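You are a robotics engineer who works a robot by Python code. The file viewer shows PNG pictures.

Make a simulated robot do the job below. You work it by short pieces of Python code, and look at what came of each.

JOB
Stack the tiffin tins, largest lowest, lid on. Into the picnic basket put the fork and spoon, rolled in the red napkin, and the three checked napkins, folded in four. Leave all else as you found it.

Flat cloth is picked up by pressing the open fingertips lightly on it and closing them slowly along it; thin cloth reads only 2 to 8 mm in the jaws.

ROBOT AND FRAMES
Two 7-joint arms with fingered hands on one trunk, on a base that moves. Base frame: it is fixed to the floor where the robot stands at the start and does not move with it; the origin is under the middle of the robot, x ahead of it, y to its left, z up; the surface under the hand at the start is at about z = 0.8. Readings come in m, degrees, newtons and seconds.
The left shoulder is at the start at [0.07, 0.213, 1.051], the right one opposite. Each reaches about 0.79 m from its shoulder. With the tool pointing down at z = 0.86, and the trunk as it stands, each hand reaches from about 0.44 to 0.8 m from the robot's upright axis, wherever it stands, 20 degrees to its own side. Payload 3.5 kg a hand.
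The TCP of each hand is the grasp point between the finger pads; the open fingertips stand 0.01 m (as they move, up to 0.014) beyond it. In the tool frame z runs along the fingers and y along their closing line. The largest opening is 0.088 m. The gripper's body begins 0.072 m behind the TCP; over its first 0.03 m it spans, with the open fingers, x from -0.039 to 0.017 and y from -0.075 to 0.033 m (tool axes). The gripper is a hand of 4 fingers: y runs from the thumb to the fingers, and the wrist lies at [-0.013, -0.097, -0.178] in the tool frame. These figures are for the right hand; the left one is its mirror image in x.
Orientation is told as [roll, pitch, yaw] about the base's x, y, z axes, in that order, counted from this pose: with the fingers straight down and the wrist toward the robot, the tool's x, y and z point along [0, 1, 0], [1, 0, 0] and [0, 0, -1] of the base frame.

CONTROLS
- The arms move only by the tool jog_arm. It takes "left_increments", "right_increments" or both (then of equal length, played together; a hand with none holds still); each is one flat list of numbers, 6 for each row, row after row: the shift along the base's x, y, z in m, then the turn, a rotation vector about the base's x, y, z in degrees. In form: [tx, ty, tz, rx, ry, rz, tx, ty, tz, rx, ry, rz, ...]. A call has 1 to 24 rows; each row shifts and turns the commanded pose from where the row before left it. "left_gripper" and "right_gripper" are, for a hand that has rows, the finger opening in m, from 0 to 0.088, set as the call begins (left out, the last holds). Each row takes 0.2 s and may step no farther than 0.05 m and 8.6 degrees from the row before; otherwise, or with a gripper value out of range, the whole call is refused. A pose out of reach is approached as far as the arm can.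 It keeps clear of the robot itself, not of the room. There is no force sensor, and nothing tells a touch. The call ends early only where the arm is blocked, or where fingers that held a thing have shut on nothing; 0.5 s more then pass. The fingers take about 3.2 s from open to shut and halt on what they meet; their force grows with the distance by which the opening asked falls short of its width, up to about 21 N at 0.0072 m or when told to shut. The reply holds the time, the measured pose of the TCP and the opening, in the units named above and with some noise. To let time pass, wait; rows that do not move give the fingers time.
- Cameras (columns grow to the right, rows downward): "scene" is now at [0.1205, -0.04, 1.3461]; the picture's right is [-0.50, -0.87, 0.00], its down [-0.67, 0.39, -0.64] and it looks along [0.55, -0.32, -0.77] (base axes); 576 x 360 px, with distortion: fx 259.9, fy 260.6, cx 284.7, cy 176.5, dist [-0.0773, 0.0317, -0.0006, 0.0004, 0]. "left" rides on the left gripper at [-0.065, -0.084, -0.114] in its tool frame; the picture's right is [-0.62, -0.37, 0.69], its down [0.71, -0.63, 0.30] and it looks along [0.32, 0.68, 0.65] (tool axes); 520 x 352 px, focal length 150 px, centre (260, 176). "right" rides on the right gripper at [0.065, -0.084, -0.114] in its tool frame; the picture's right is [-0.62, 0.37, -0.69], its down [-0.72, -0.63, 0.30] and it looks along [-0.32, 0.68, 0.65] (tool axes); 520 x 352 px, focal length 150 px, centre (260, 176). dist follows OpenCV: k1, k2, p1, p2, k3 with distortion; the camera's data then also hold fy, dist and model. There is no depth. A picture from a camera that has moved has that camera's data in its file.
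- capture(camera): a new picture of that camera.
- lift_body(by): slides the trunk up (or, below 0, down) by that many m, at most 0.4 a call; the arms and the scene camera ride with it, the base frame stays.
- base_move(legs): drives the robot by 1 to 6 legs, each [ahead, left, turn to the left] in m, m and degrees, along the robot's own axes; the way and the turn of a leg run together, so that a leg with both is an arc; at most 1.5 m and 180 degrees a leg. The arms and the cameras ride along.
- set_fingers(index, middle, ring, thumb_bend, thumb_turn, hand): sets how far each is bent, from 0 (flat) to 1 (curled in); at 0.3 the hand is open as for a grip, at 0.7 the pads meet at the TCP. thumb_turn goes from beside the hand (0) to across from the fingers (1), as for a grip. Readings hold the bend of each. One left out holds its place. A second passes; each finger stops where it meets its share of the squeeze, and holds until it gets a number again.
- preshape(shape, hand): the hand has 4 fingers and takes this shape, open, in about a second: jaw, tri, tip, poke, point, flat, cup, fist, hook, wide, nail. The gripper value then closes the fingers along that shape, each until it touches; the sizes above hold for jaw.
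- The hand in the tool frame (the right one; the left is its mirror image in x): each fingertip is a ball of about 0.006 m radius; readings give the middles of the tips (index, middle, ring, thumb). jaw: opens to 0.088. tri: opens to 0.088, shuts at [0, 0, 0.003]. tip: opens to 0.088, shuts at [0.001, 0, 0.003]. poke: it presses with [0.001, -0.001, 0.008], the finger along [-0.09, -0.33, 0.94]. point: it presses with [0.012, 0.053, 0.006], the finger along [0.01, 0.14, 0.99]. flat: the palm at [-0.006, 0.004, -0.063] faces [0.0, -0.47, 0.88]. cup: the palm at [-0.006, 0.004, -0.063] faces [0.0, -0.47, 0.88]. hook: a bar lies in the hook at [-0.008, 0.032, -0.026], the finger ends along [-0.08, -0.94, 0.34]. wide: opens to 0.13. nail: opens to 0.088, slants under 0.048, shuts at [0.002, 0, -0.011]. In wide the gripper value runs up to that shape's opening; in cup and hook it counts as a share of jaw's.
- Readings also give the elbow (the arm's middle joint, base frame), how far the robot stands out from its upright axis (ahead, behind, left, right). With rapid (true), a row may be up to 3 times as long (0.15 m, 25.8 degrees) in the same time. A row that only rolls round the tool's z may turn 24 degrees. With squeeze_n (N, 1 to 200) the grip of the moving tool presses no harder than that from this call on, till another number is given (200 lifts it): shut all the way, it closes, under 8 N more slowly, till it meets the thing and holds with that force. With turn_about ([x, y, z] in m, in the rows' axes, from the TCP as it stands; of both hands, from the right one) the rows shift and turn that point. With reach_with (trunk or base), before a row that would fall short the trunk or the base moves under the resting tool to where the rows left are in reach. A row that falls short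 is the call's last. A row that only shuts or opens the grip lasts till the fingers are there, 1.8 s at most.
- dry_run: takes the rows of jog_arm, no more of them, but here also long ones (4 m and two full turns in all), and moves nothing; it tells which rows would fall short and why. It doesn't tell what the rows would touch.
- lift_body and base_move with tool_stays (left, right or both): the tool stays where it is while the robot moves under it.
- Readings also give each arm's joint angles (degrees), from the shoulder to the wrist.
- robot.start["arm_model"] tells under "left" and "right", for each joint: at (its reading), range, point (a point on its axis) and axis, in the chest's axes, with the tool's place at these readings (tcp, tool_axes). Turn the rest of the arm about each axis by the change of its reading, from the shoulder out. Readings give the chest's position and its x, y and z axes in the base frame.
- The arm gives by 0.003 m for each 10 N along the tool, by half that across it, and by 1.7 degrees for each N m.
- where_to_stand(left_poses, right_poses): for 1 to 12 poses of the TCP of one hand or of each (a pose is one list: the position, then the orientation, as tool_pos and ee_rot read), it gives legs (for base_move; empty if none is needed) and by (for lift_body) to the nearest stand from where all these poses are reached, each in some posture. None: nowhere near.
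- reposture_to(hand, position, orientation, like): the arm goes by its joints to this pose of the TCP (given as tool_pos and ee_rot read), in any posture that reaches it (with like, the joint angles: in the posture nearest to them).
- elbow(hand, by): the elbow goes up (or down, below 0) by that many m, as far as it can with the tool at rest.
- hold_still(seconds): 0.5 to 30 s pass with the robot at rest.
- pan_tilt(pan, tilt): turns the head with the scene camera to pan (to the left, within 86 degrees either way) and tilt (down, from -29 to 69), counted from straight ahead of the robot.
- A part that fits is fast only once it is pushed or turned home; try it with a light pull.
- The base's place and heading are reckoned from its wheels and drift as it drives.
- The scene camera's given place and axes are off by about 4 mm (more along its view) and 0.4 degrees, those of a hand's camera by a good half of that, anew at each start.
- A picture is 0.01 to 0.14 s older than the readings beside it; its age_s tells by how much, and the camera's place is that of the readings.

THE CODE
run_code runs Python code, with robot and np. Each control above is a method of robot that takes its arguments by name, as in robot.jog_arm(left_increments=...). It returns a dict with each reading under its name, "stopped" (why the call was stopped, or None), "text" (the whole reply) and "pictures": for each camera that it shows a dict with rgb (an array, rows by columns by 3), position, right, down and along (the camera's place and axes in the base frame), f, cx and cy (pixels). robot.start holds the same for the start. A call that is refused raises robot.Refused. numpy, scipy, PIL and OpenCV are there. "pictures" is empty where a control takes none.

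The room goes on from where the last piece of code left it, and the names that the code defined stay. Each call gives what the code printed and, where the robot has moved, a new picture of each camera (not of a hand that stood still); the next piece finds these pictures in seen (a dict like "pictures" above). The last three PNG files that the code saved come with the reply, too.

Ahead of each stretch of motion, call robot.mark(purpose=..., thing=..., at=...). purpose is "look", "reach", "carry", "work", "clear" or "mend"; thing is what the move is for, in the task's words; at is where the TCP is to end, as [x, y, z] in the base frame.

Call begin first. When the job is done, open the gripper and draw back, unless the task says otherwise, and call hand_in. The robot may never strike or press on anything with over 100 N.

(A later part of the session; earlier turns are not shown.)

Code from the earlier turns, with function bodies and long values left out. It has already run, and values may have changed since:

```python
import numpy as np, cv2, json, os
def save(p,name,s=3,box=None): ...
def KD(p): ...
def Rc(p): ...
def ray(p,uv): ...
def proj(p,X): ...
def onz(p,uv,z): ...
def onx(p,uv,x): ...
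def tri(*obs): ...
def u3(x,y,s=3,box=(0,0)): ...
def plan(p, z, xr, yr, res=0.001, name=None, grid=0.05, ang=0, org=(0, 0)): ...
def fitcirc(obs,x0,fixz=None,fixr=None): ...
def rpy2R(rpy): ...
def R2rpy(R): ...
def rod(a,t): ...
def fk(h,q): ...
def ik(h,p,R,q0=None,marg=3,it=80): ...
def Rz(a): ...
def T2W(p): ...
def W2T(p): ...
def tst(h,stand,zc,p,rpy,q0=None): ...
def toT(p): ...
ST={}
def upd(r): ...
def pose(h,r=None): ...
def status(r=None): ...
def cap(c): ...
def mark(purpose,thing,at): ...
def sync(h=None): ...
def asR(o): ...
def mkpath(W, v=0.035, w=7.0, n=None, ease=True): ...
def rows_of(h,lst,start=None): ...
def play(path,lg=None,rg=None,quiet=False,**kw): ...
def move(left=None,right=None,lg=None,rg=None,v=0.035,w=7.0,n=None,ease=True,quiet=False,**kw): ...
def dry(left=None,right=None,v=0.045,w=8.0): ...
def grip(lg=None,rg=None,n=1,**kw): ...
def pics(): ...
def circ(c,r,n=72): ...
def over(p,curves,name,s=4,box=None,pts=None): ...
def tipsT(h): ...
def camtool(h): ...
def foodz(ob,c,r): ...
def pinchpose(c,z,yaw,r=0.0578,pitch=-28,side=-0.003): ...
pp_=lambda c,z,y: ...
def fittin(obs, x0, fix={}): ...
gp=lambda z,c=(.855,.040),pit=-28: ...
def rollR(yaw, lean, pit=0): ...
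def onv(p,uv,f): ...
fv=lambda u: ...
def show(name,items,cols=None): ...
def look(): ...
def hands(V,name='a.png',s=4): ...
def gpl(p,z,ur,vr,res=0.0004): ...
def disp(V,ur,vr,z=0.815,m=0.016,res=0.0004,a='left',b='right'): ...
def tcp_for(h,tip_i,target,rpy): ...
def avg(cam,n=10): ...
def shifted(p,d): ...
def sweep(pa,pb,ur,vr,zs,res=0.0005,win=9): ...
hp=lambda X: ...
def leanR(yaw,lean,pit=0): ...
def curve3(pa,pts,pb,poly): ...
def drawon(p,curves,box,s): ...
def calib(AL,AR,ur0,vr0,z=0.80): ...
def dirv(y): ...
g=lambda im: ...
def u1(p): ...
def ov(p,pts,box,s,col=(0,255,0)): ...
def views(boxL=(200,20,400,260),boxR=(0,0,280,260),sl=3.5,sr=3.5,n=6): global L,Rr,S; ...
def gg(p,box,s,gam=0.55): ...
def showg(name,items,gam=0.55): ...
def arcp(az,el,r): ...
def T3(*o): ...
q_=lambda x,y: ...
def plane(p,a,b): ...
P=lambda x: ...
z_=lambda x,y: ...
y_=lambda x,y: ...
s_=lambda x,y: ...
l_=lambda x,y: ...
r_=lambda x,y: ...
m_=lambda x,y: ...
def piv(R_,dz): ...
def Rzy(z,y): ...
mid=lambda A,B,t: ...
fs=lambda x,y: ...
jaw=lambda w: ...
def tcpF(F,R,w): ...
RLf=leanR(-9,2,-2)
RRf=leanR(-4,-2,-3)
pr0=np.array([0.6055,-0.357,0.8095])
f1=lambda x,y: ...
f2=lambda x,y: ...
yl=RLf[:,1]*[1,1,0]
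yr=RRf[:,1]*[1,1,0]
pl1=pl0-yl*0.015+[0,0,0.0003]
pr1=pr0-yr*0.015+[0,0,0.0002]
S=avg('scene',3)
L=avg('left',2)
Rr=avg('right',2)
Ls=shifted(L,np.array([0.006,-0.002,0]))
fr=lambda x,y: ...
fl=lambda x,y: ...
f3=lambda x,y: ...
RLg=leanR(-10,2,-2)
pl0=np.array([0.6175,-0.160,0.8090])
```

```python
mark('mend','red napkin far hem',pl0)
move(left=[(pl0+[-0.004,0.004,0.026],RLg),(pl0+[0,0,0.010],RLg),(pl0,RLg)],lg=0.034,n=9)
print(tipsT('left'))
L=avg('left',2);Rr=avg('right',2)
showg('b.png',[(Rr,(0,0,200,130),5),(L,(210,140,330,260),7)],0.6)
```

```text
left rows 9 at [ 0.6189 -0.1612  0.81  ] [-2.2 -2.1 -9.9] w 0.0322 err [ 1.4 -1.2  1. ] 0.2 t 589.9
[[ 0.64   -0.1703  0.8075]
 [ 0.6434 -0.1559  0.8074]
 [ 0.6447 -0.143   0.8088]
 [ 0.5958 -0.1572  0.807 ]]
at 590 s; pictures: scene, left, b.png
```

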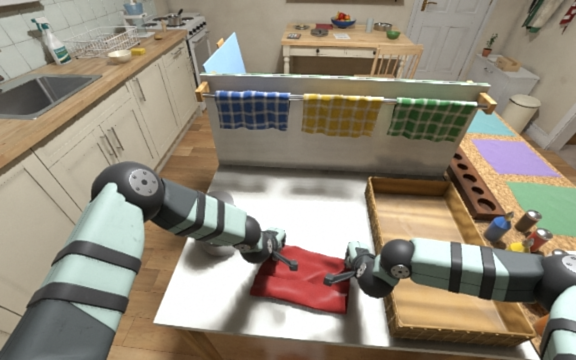

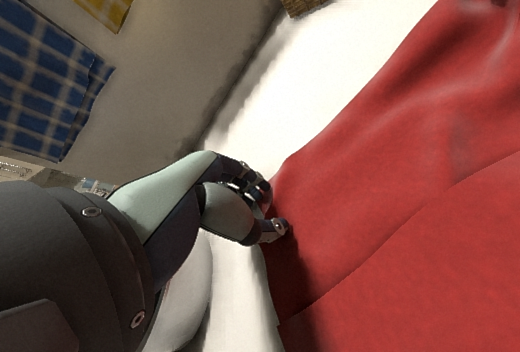

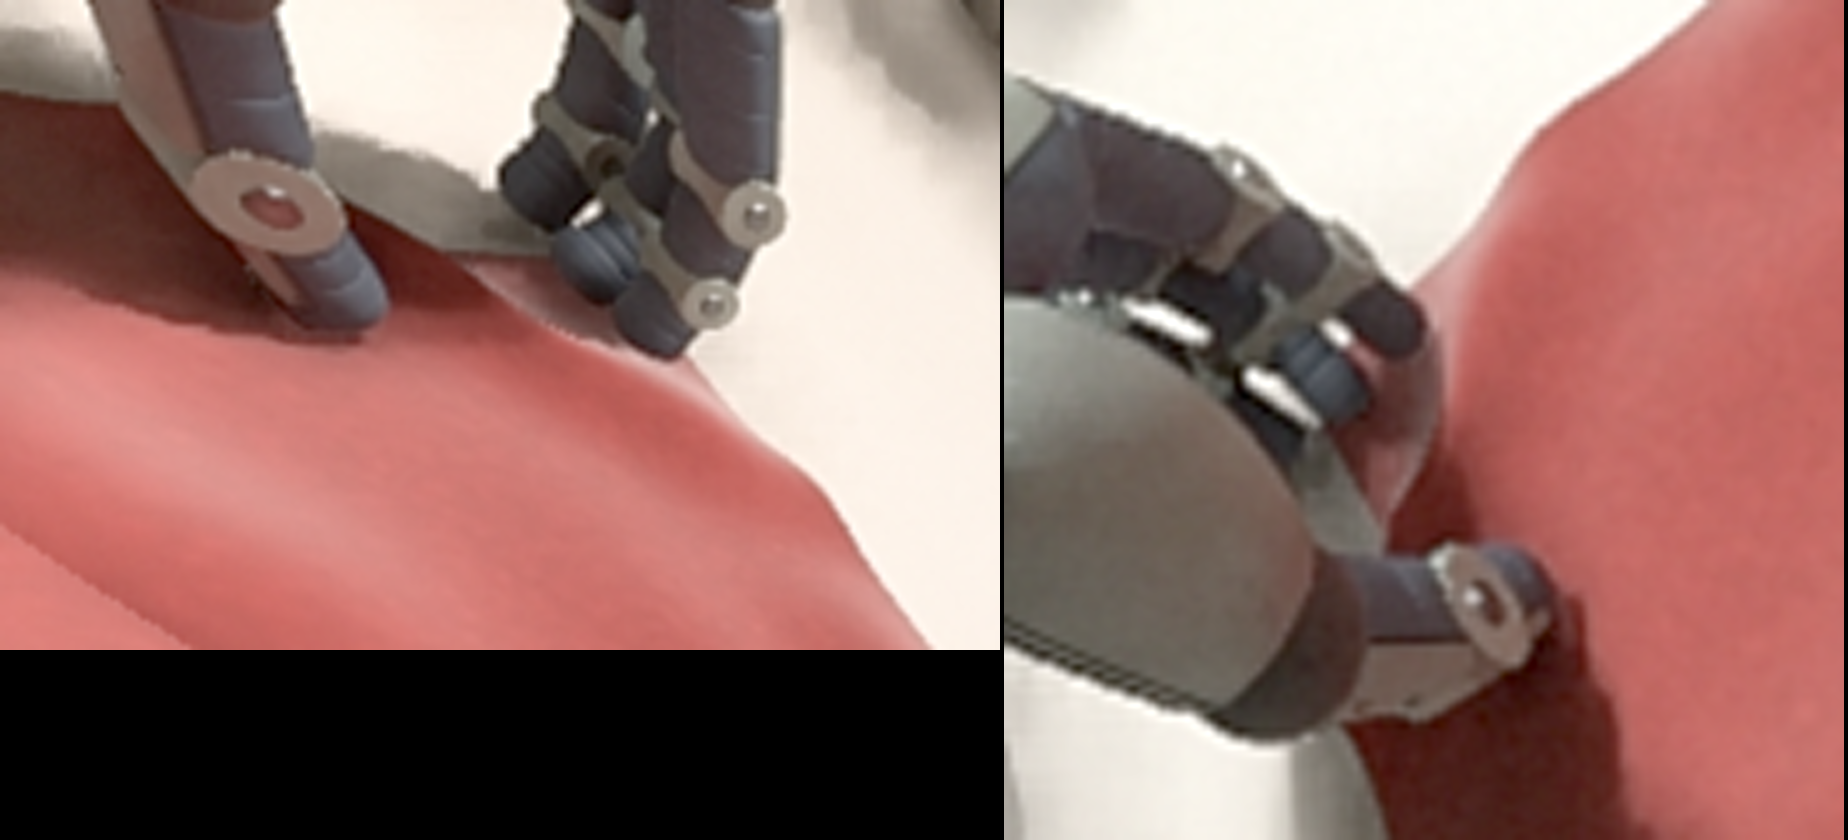

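```python
pl0b=pl0+[0,0,-0.0017]
move(left=[(pl0b,RLg)],n=1)
yl=RLg[:,1]*[1,1,0];pl1=pl0b-yl*0.0165+[0,0,0.0003]
move(left=[(pl1,RLg)],lg=0.0,n=7,ease=False,squeeze_n=10)
grip(lg=0.0)
print(tipsT('left'))
L1=avg('left',2);R1=avg('right',2)
move(left=[(pl1+[0.0,0.008,0.028],leanR(-9,4,-8))],v=0.010)
S=avg('scene',3);L=avg('left',2);Rr=avg('right',2)
showg('a.png',[(R1,(0,0,200,130),5),(L1,(210,140,330,260),7)],0.6)
showg('b.png',[(Rr,(0,0,330,352),3),(L,(190,0,520,352),3)],0.6)
```

```text
left rows 1 at [ 0.6189 -0.1614  0.8099] [-2.2 -2.1 -9.8] w 0.0333 err [ 1.4 -1.4  2.6] 0.3 t 592.3
left rows 7 at [ 0.6034 -0.1594  0.8104] [-2.2 -2.3 -9.8] w 0.0 err [ 2.1 -2.2  2.8] 0.4 t 594.2
left rows 1 at [ 0.6031 -0.1594  0.8105] [-2.2 -2.2 -9.8] w 0.0 err [ 1.8 -2.3  2.9] 0.3 t 594.7
[[ 0.6045 -0.1641  0.8074]
 [ 0.6046 -0.1502  0.8059]
 [ 0.605  -0.1363  0.809 ]
 [ 0.5952 -0.1574  0.8073]]
left rows 4 at [ 0.6023 -0.1507  0.8362] [-4.1 -7.9 -8.5] w 0.0 err [ 1.1 -1.6  0.6] 0.1 t 596.0
at 596 s; pictures: scene, left, a.png, b.png
```

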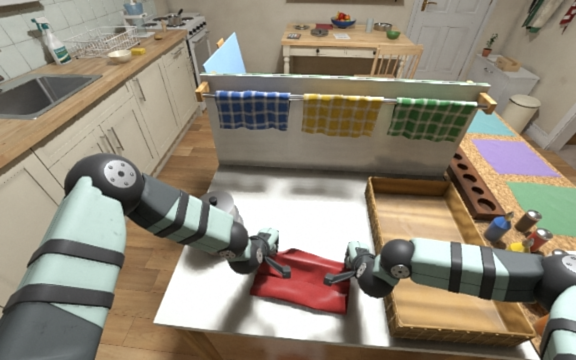

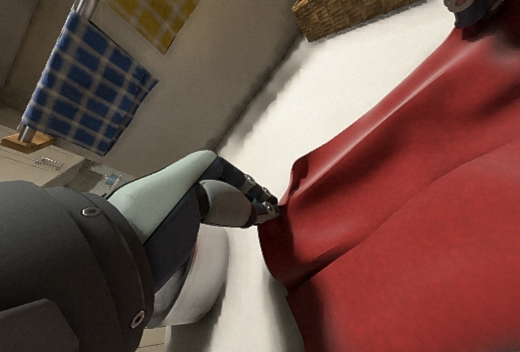

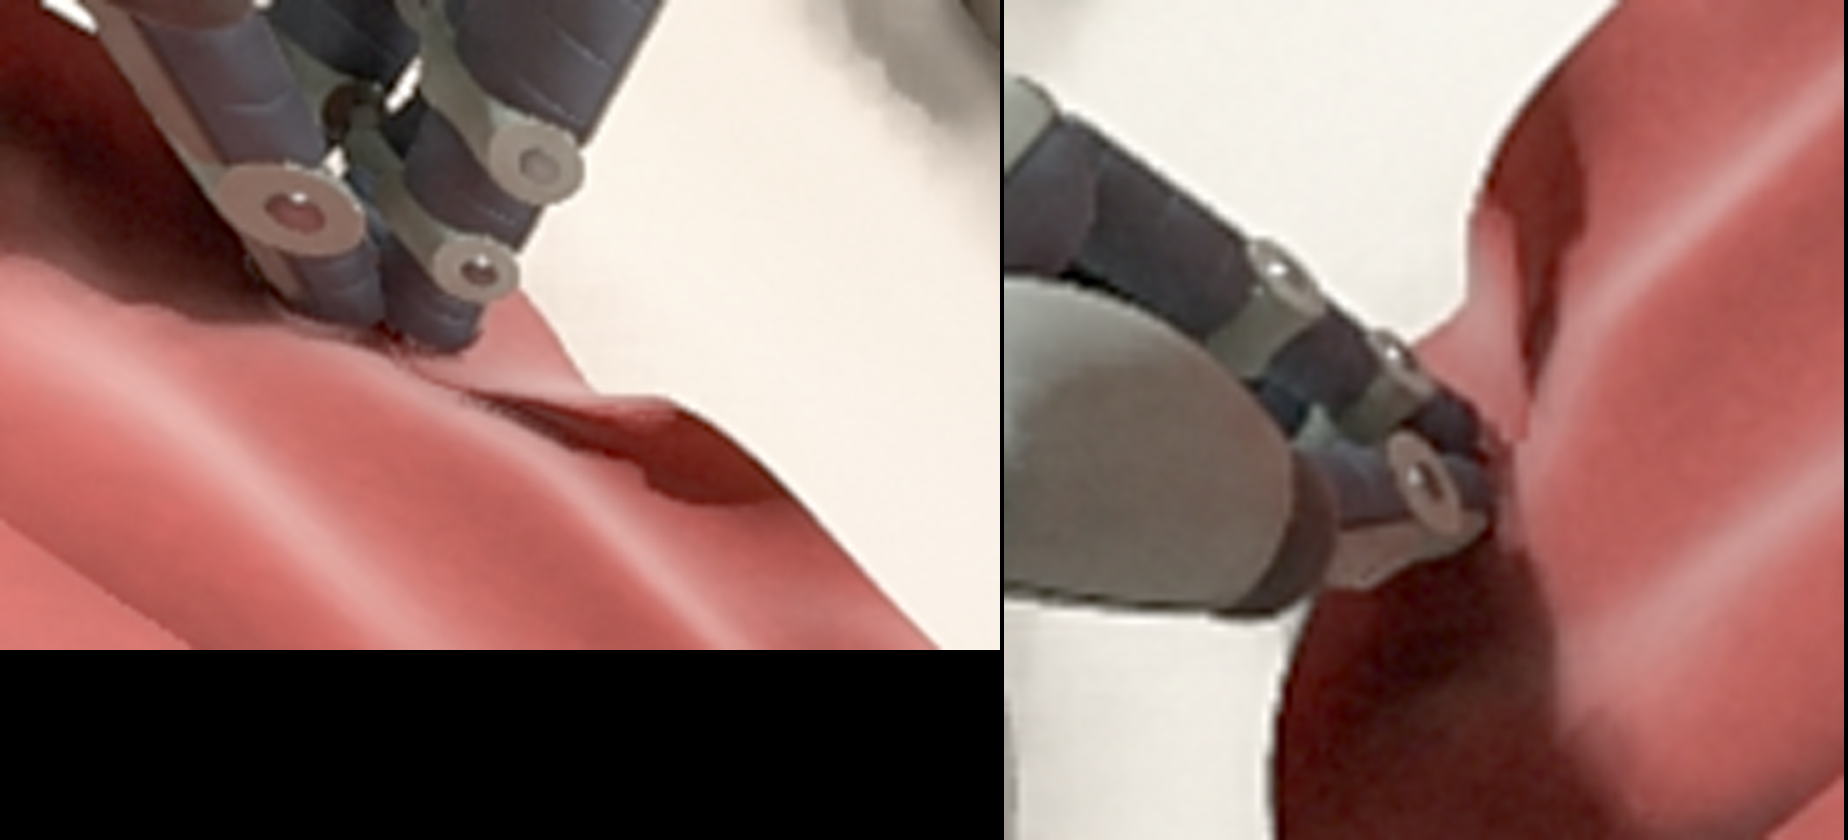

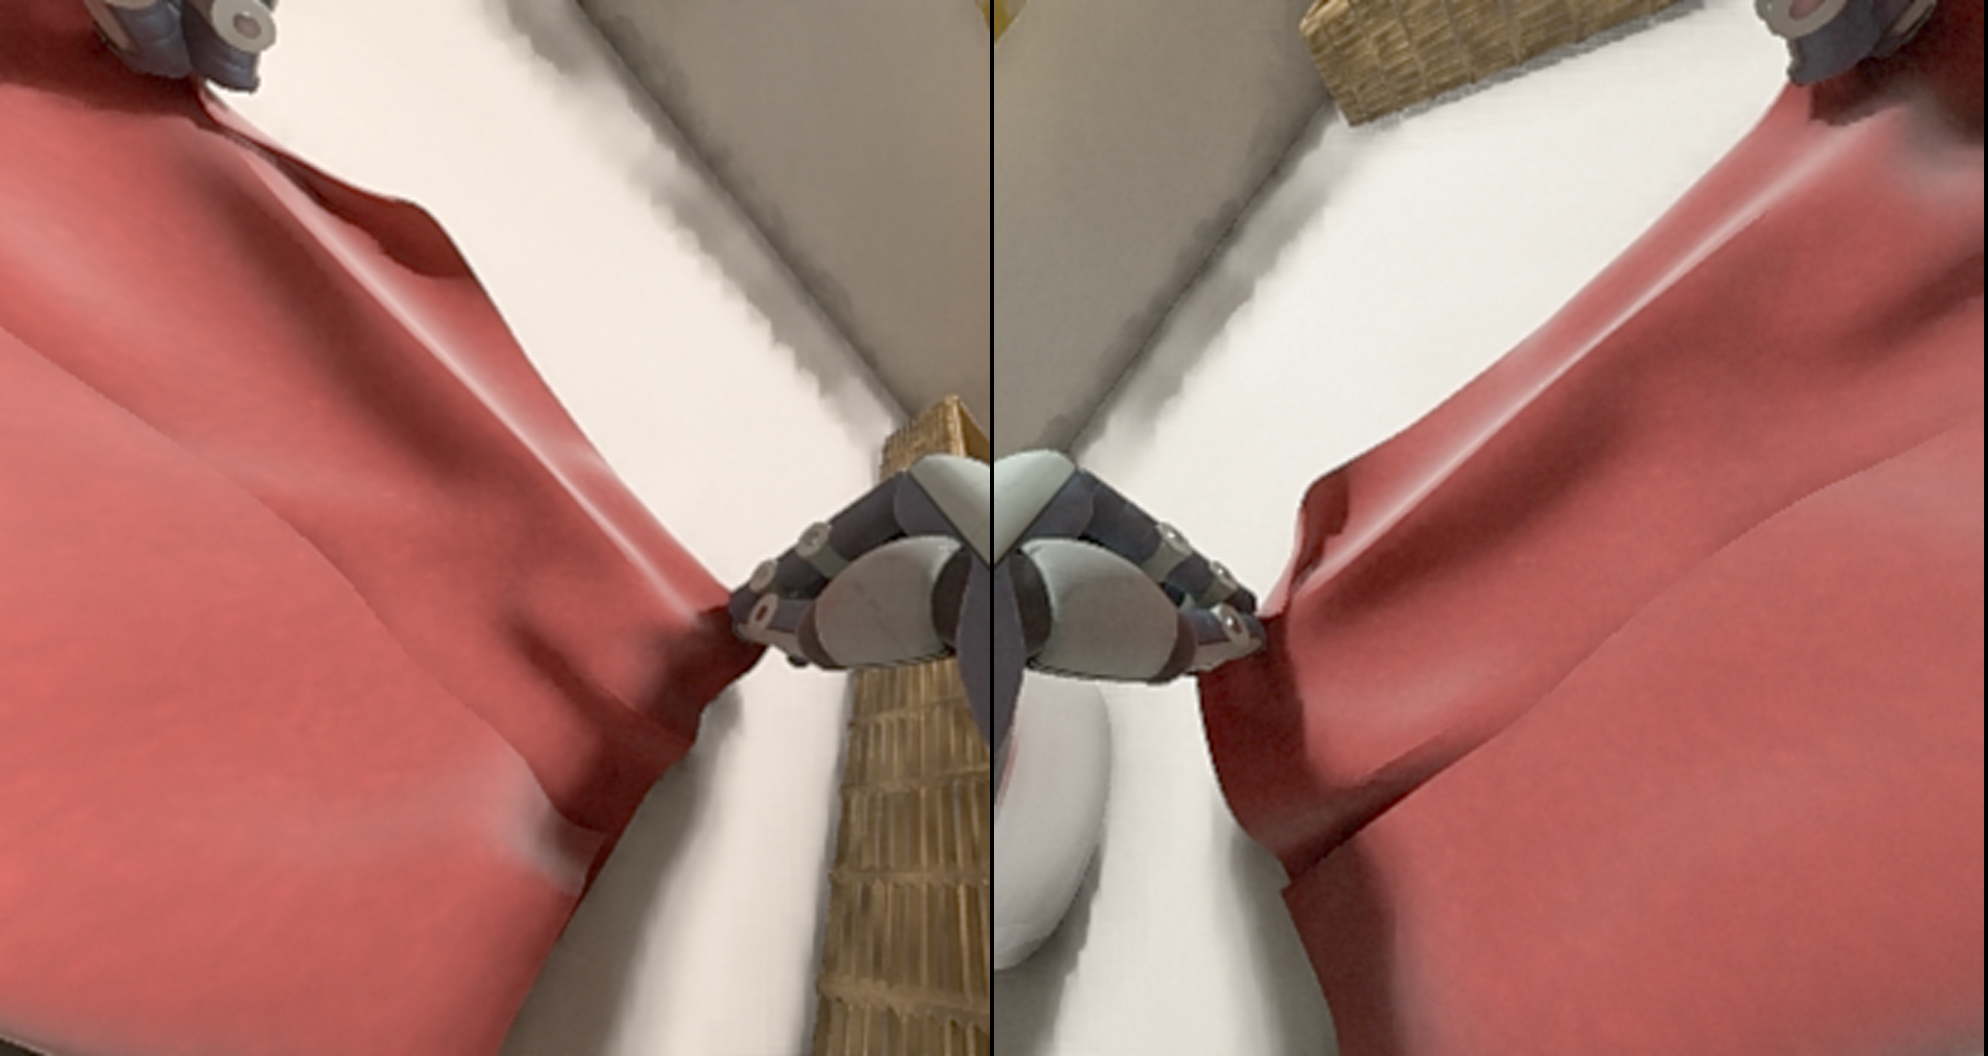

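```python
dl=np.array([-0.005,0.002,0])
PL=[(0.580,-0.147,0.868),(0.535,-0.137,0.884),(0.487,-0.127,0.862)]
PR=[(0.557,-0.349,0.872),(0.512,-0.339,0.890),(0.461,-0.329,0.867)]
wl=[(np.array(p)+dl,leanR(-9,6,t)) for p,t in zip(PL,(-12,-16,-20))]
wr=[(p,leanR(-4,-8,t)) for p,t in zip(PR,(-12,-16,-20))]
mark('work','red napkin',(0.427,-0.322,0.825))
dry(left=wl+[(np.array((0.457,-0.12,0.825))+dl,leanR(-9,8,-25)),((0.41,-0.115,0.82),leanR(-9,8,-20))],right=wr+[((0.427,-0.322,0.825),leanR(-4,-10,-25)),((0.385,-0.318,0.82),leanR(-4,-10,-20))])
move(left=wl,right=wr,v=0.016)
S=avg('scene',3);L=avg('left',2);Rr=avg('right',2)
showg('b.png',[(Rr,(0,0,330,352),3),(L,(190,0,520,352),3)],0.6)
showg('a.png',[(S,(220,220,400,355),8)],0.7)
```

```text
right hand would fall short: row 4, 5, 6, 7 (row 4: joint 5 at its end (1 is at the shoulder); short by 0.03 m and 2.0 degrees; another posture of the arm reaches the last pose; with reach_with the robot looks for a place from which the rows are in reach)
left fingertips at the last pose, as now bent (base frame): [[0.386, -0.192, 0.819], [0.389, -0.179, 0.815], [0.39, -0.165, 0.817], [0.379, -0.185, 0.815]]
right fingertips at the last pose, as now bent (base frame): [[0.324, -0.376, 0.82], [0.325, -0.391, 0.817], [0.317, -0.404, 0.816], [0.321, -0.382, 0.817]]
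left rows 11 at [ 0.5019 -0.1286  0.8758] [ -6.2 -18.3  -7.1] w 0.0 err [19.9 -3.6 13.8] 1.6 t 599.0
right rows 11 at [ 0.4891 -0.334   0.8858] [  8.2 -17.6  -6.4] w 0.0 err [28.1 -5.  18.8] 2.3 t 599.0
at 599 s; pictures: scene, right, left, b.png, a.png
```

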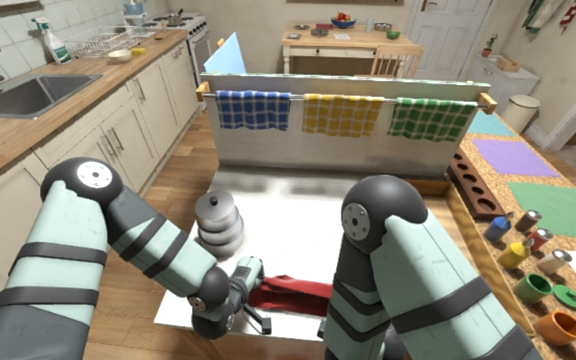

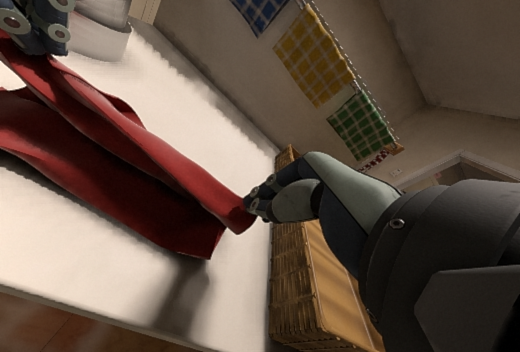

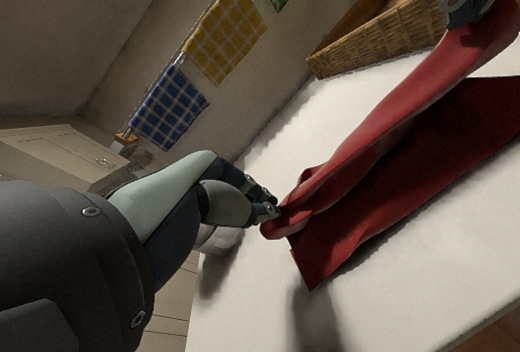

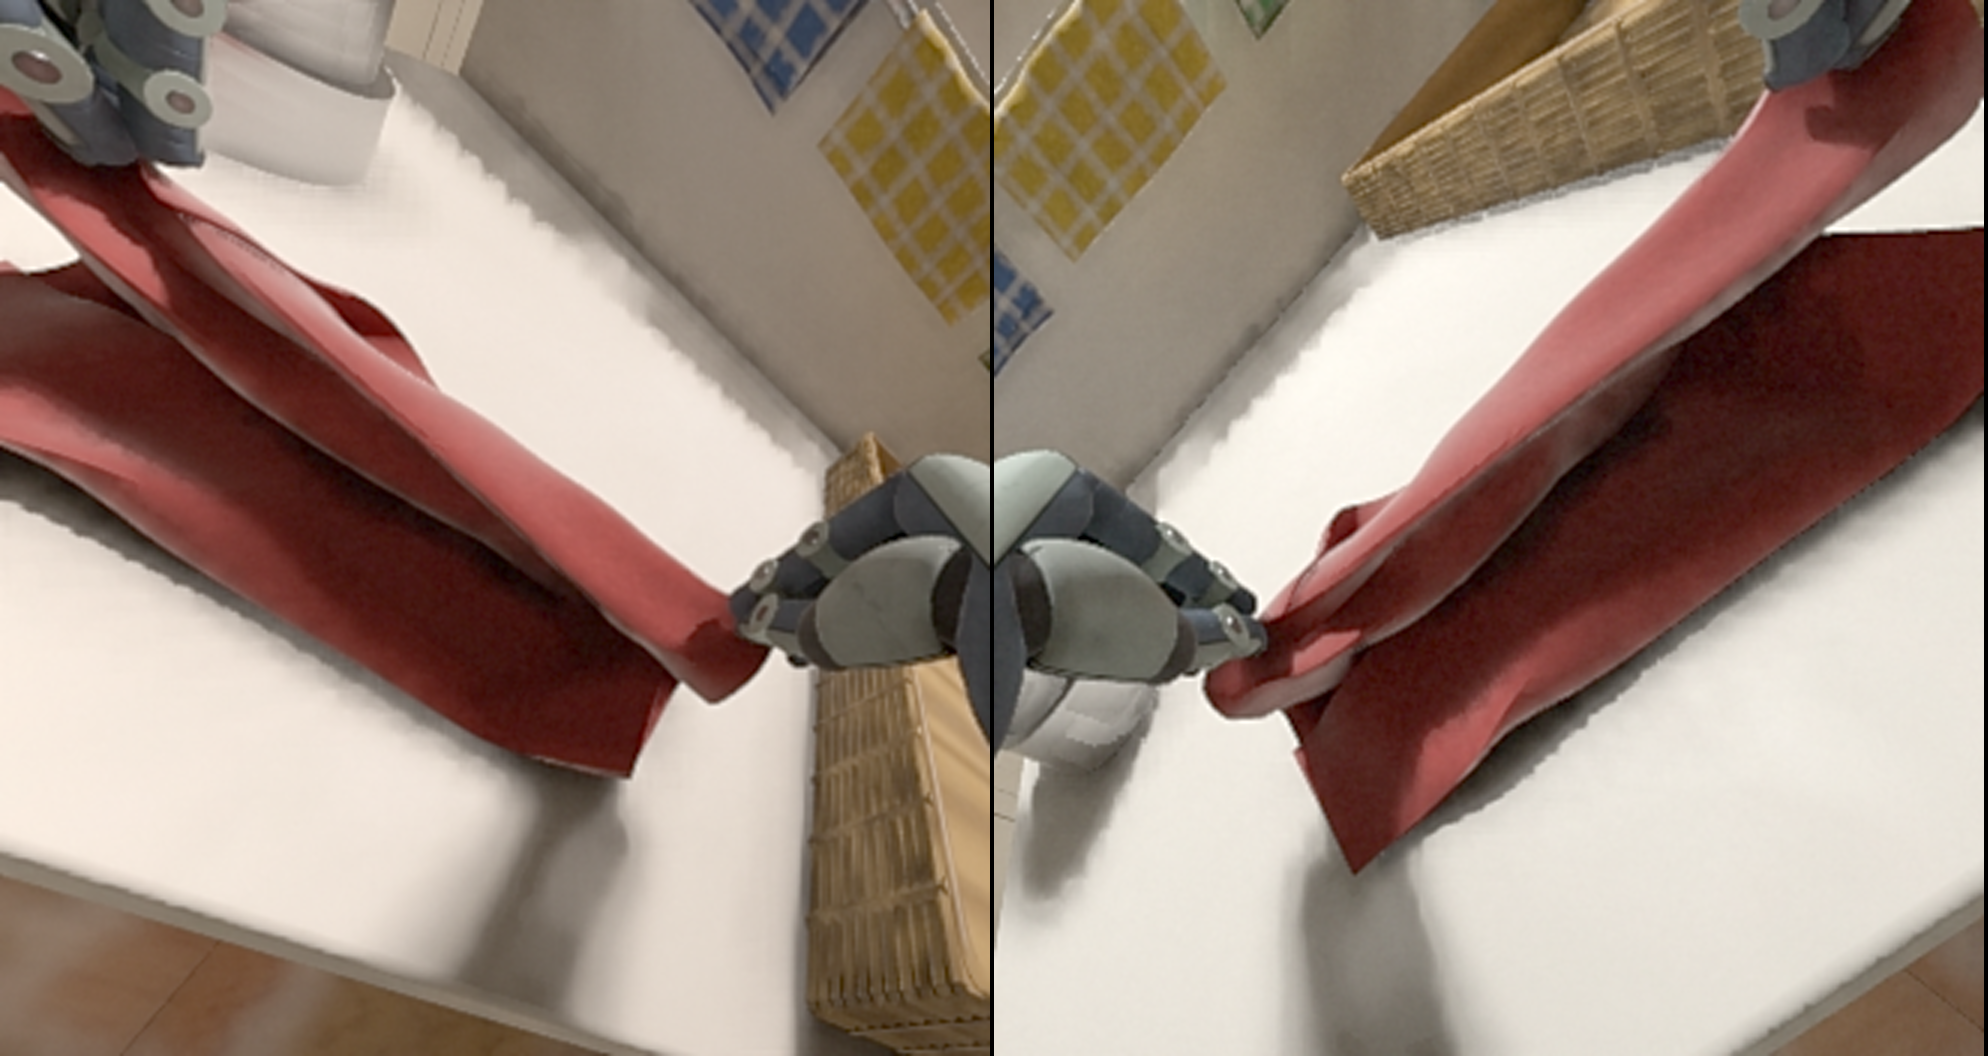

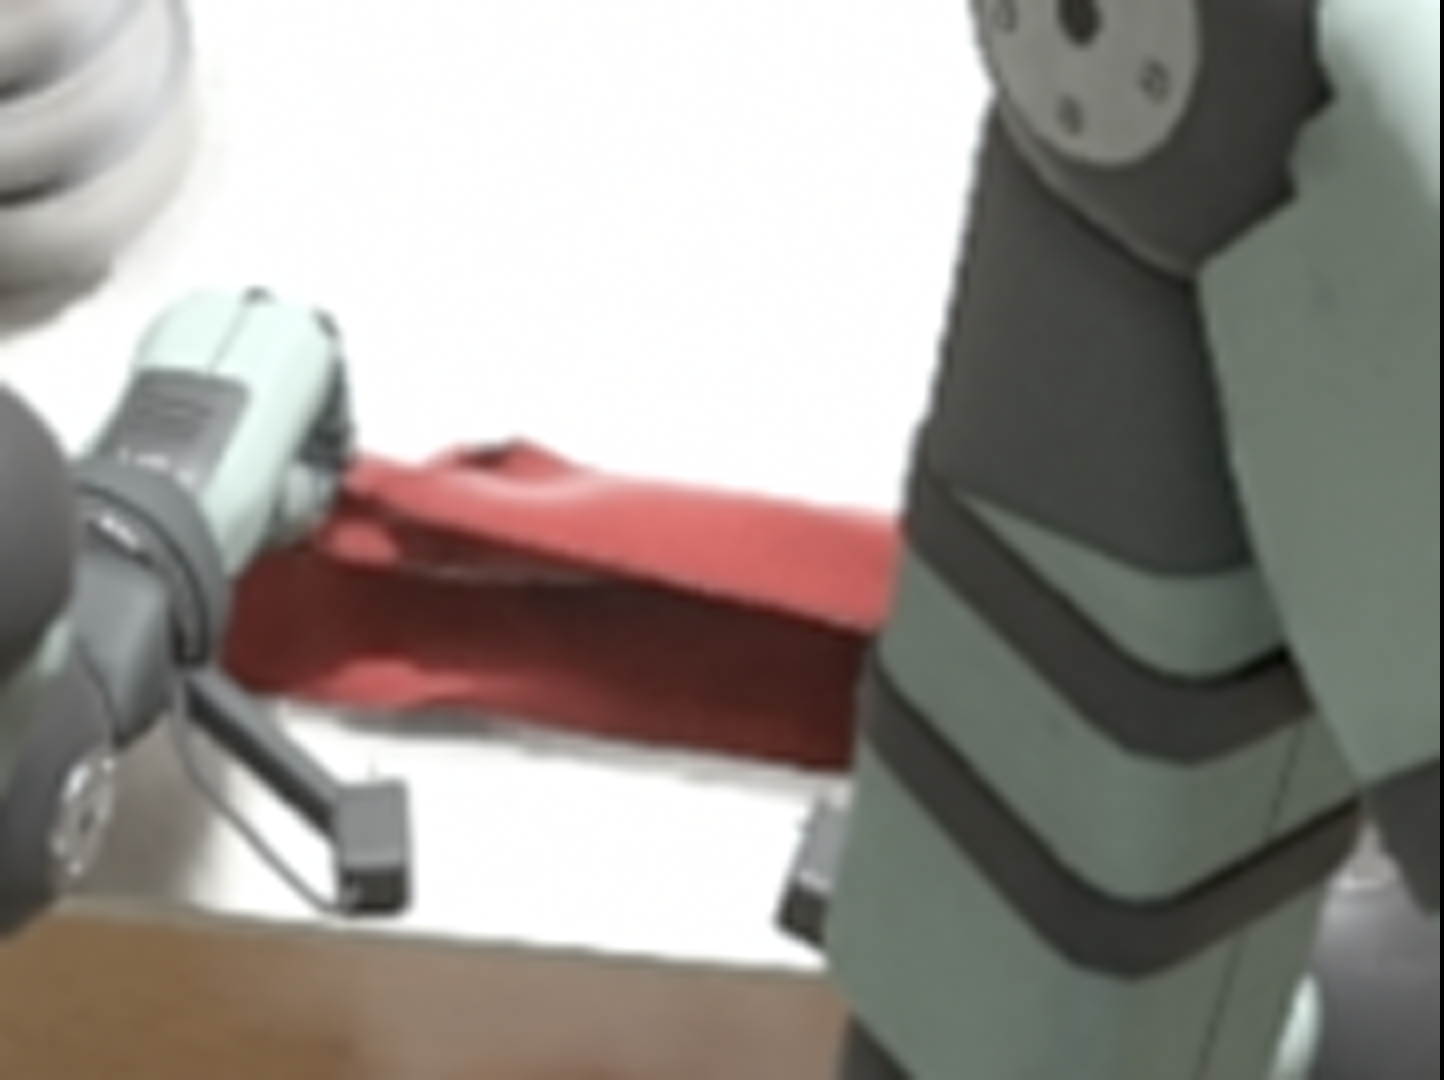

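```python
print(ST['text'][:500]); status()
sync()
wl=[(np.array((0.487,-0.127,0.862))+dl,leanR(-12,9,-16)),(np.array((0.457,-0.12,0.825))+dl,leanR(-15,12,-15)),((0.41,-0.115,0.82),leanR(-15,12,-12))]
wr=[((0.461,-0.329,0.867),leanR(6,-16,-14)),((0.427,-0.322,0.825),leanR(12,-18,-14)),((0.39,-0.318,0.82),leanR(14,-18,-12))]
dry(left=wl,right=wr)
```

```text
clock: 599.0
left_tool_pos: [0.4712, -0.2154, 0.8758]
left_ee_rot: [-6.2, -18.3, -17.3]
left_width: 0.0
left_shape: jaw
left_bend: [0.7, 0.71, 0.72, 0.7, 1.0]
left_fingertips: [[-0.0042, 0.0021, 0.0033], [0.0101, -0.0002, 0.0051], [0.0232, -0.0021, 0.0005], [0.0014, -0.007, 0.0036]]
left_joint angles: [108.5, 20.0, 40.1, 136.4, 43.8, 71.4, 4.3]
left_elbow: [0.43, -0.0031, 1.238]
right_tool_pos: [0.4222, -0.4153, 0.8858]
right_ee_rot: [8.2, -17.6, -16.6]
right_width: 0.0
right_shape: jaw
right_be
t 599.0 stopped None base [ 0.0771 -0.2227] 0.0 zc 1.1694
  left [ 0.5019 -0.1286  0.8758] [ -6.2 -18.3  -7.1] w 0.0 jaw q [108.5, 20.0, 40.1, 136.4, 43.8, 71.4, 4.3] elb [0.42 0.07 1.24]
  right [ 0.4891 -0.334   0.8858] [  8.2 -17.6  -6.4] w 0.0 jaw q [113.2, -22.7, 27.6, 139.7, 84.8, 56.3, 95.4] elb [ 0.4  -0.31  1.25]
every row is in reach
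left fingertips at the last pose, as now bent (base frame): [[0.383, -0.192, 0.819], [0.387, -0.18, 0.813], [0.39, -0.166, 0.815], [0.377, -0.185, 0.815]]
right fingertips at the last pose, as now bent (base frame): [[0.326, -0.377, 0.82], [0.331, -0.39, 0.813], [0.329, -0.405, 0.812], [0.324, -0.383, 0.817]]
at 603 s; pictures: scene
```

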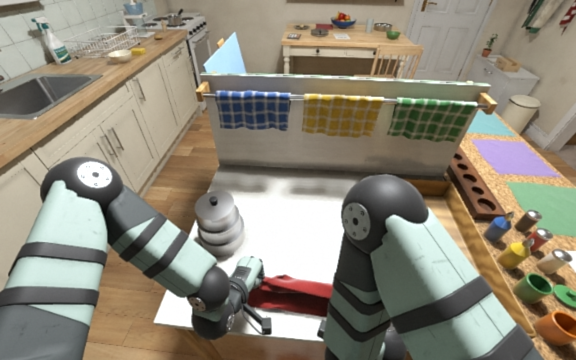

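```python
wl=[(np.array((0.487,-0.127,0.864))+dl,leanR(-12,9,-16)),(np.array((0.460,-0.121,0.835))+dl,leanR(-15,12,-15))]
wr=[((0.461,-0.329,0.869),leanR(6,-16,-14)),((0.431,-0.323,0.836),leanR(12,-18,-14))]
move(left=wl,right=wr,v=0.012,w=4)
status()
S=avg('scene',3);L=avg('left',2);Rr=avg('right',2)
showg('b.png',[(Rr,(0,0,330,352),3),(L,(190,0,520,352),3)],0.6)
showg('a.png',[(S,(220,220,400,355),8)],0.7)
```

```text
left rows 9 at [ 0.4546 -0.1202  0.8356] [-12.5 -14.8 -11.6] w 0.0 err [-0.4 -1.2  0.6] 0.2 t 609.3
right rows 9 at [ 0.4324 -0.3245  0.8369] [ 18.3 -13.4   7.1] w 0.0 err [ 1.4 -1.5  0.9] 0.6 t 609.3
t 609.3 stopped None base [ 0.0771 -0.2227] 0.0 zc 1.1719
  left [ 0.4546 -0.1202  0.8356] [-12.5 -14.8 -11.6] w 0.0 jaw q [94.0, 16.4, 1.7, 136.0, -84.0, 60.7, -97.2] elb [0.43 0.07 1.16]
  right [ 0.4324 -0.3245  0.8369] [ 18.3 -13.4   7.1] w 0.0 jaw q [101.0, -8.7, 19.7, 139.7, 65.8, 89.4, 66.3] elb [ 0.44 -0.38  1.2 ]
at 609 s; pictures: scene, right, left, b.png, a.png
```

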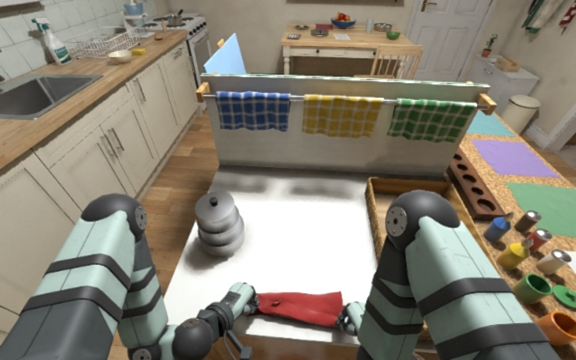

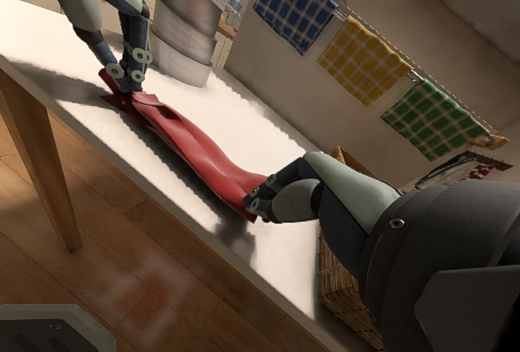

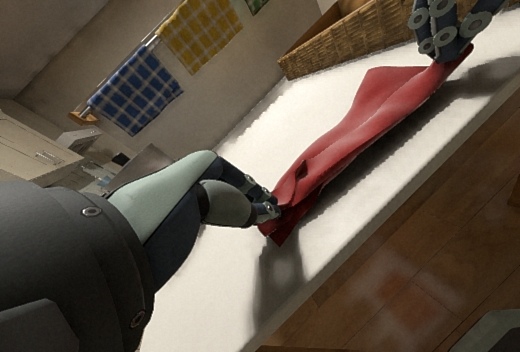

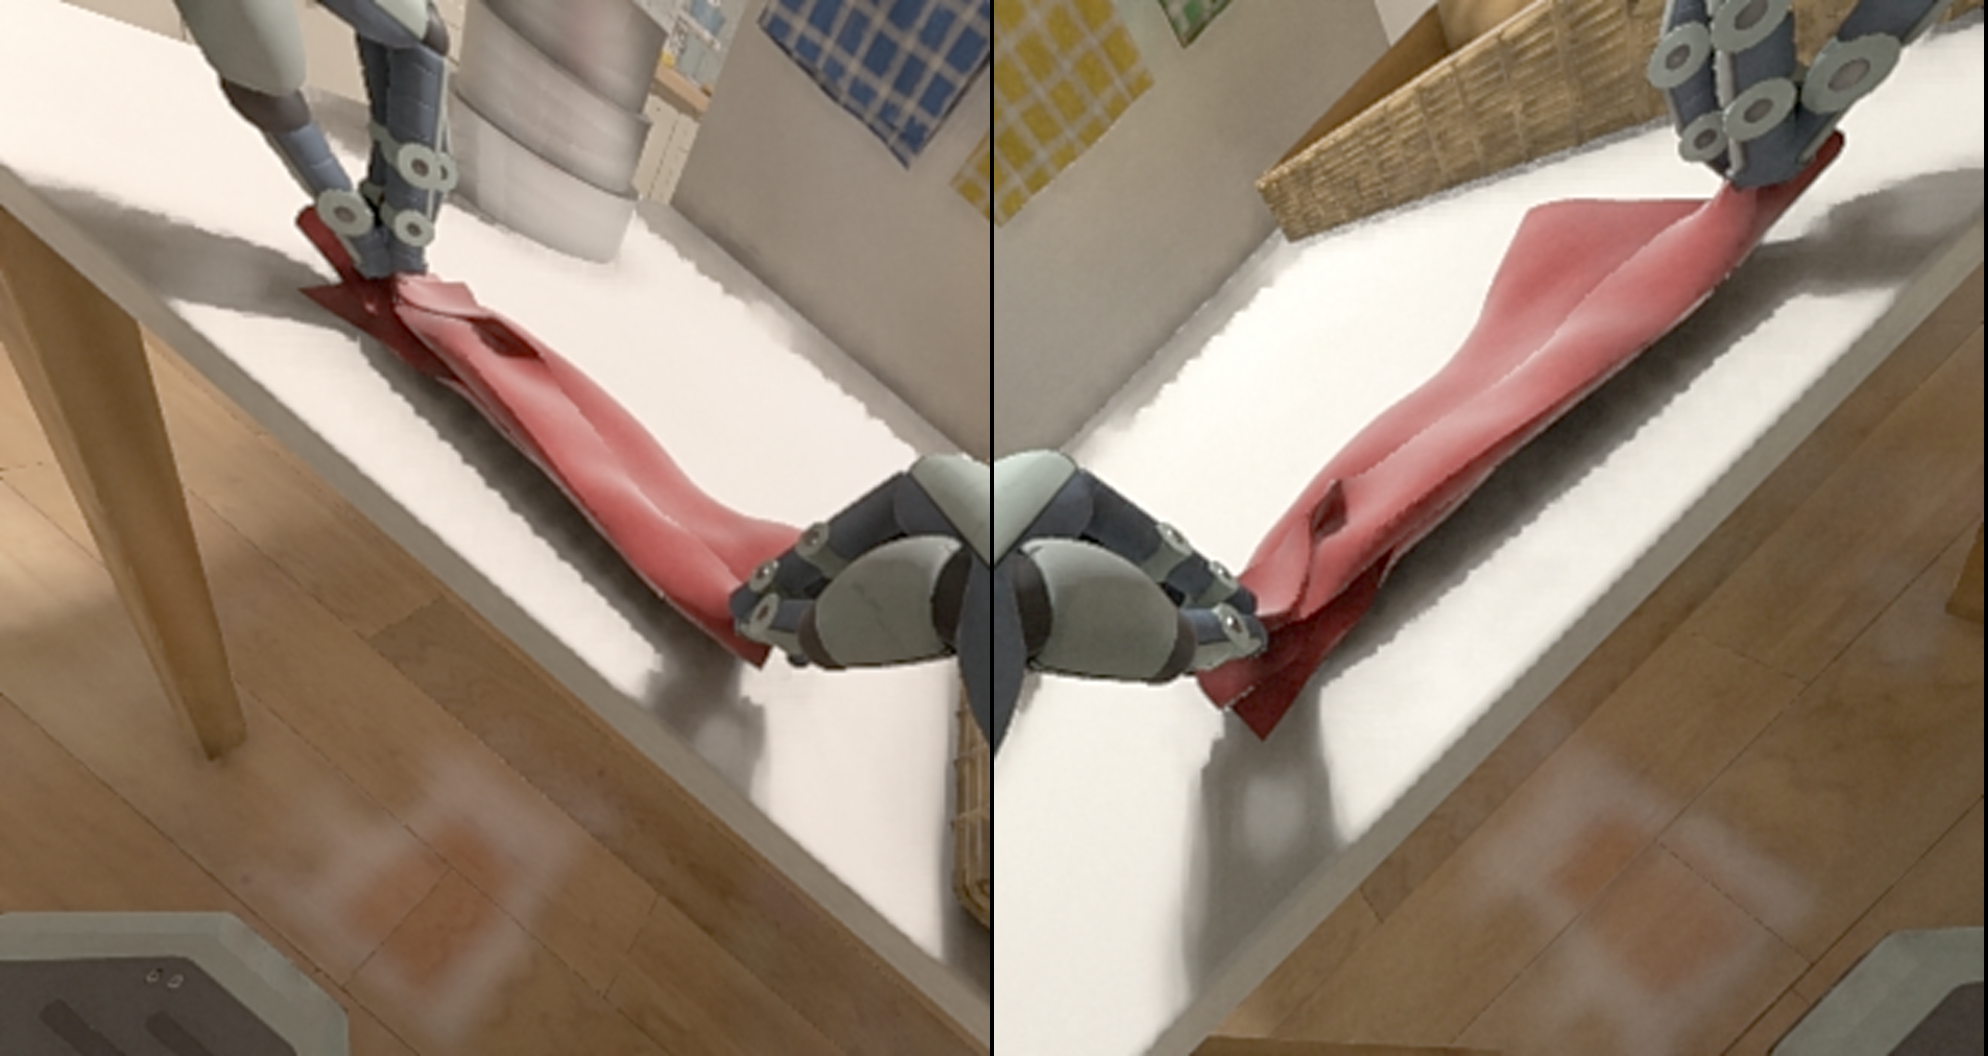

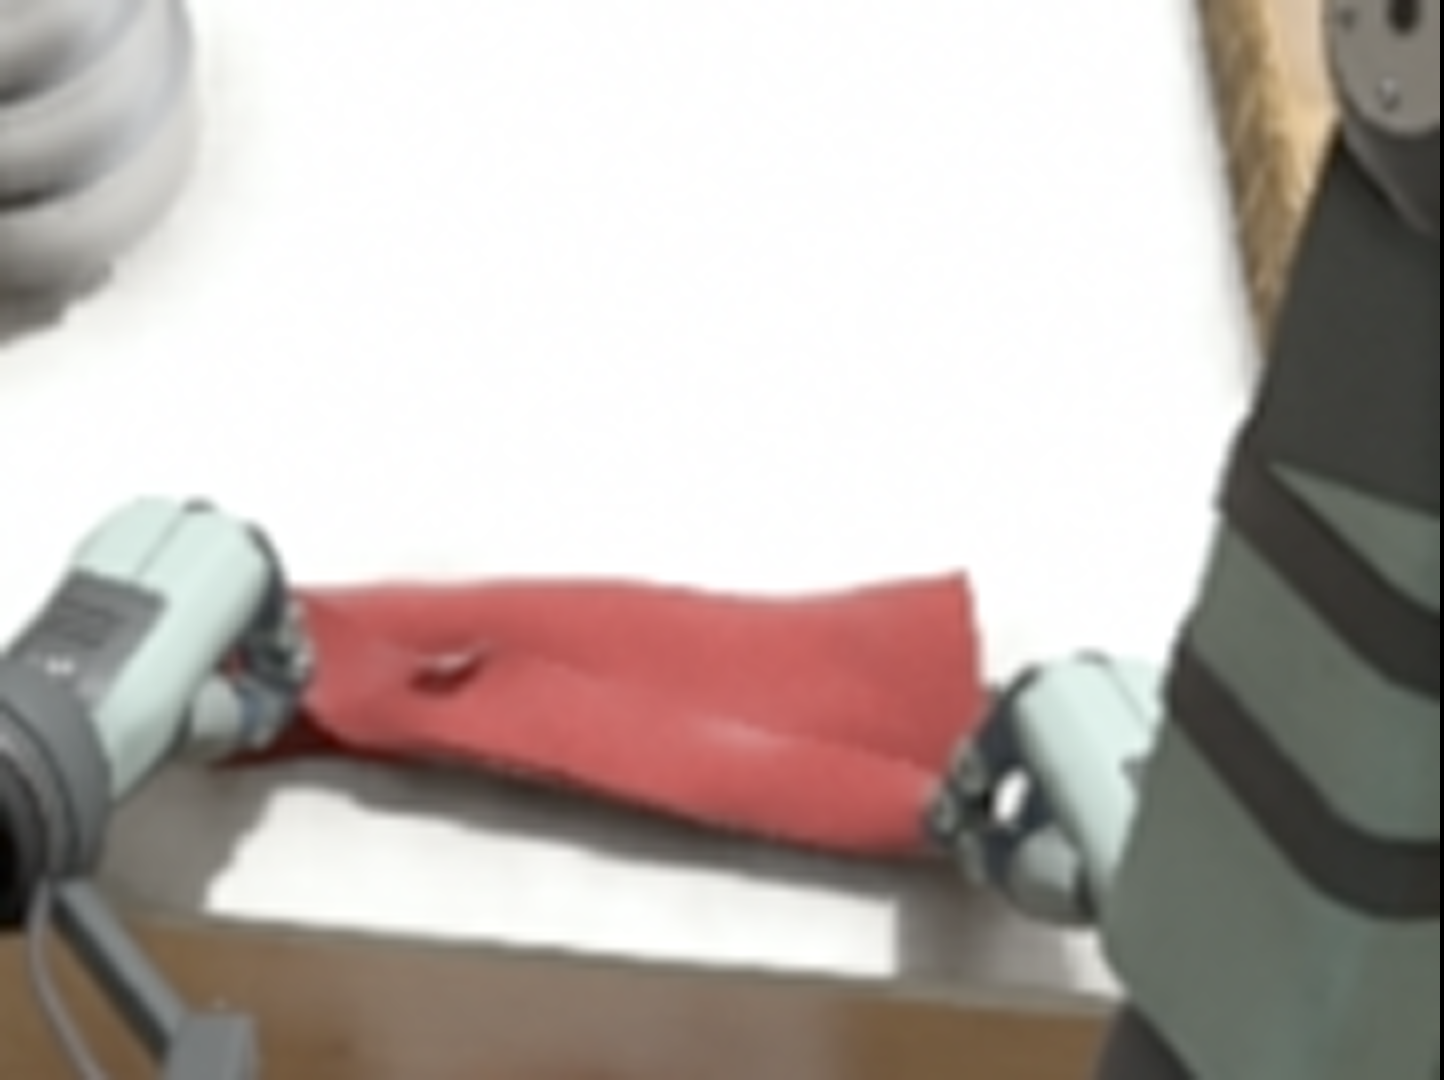

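```python
plan(u1(S),0.815,(0.38,0.58),(-0.40,-0.06),0.00025,'c.png');
showg('a.png',[(Rr,(85,55,285,230),8)],0.7)
showg('b.png',[(L,(250,35,480,255),7)],0.7)
Ls=shifted(L,np.array([0.003,-0.002,0]))
print('sleeve near-left',T3((Ls,(279.7,246.7)),(Rr,(100.3,96))))
print('far-right',T3((Ls,(367.7,69.5)),(S,(340.6,291.4))))
```

```text
sleeve near-left (array([ 0.4422, -0.0994,  0.8008]), [0.0028, 0.0028])
far-right (array([ 0.5066, -0.3315,  0.834 ]), [0.0027, 0.0027])
at 609 s; pictures: c.png, a.png, b.png
```

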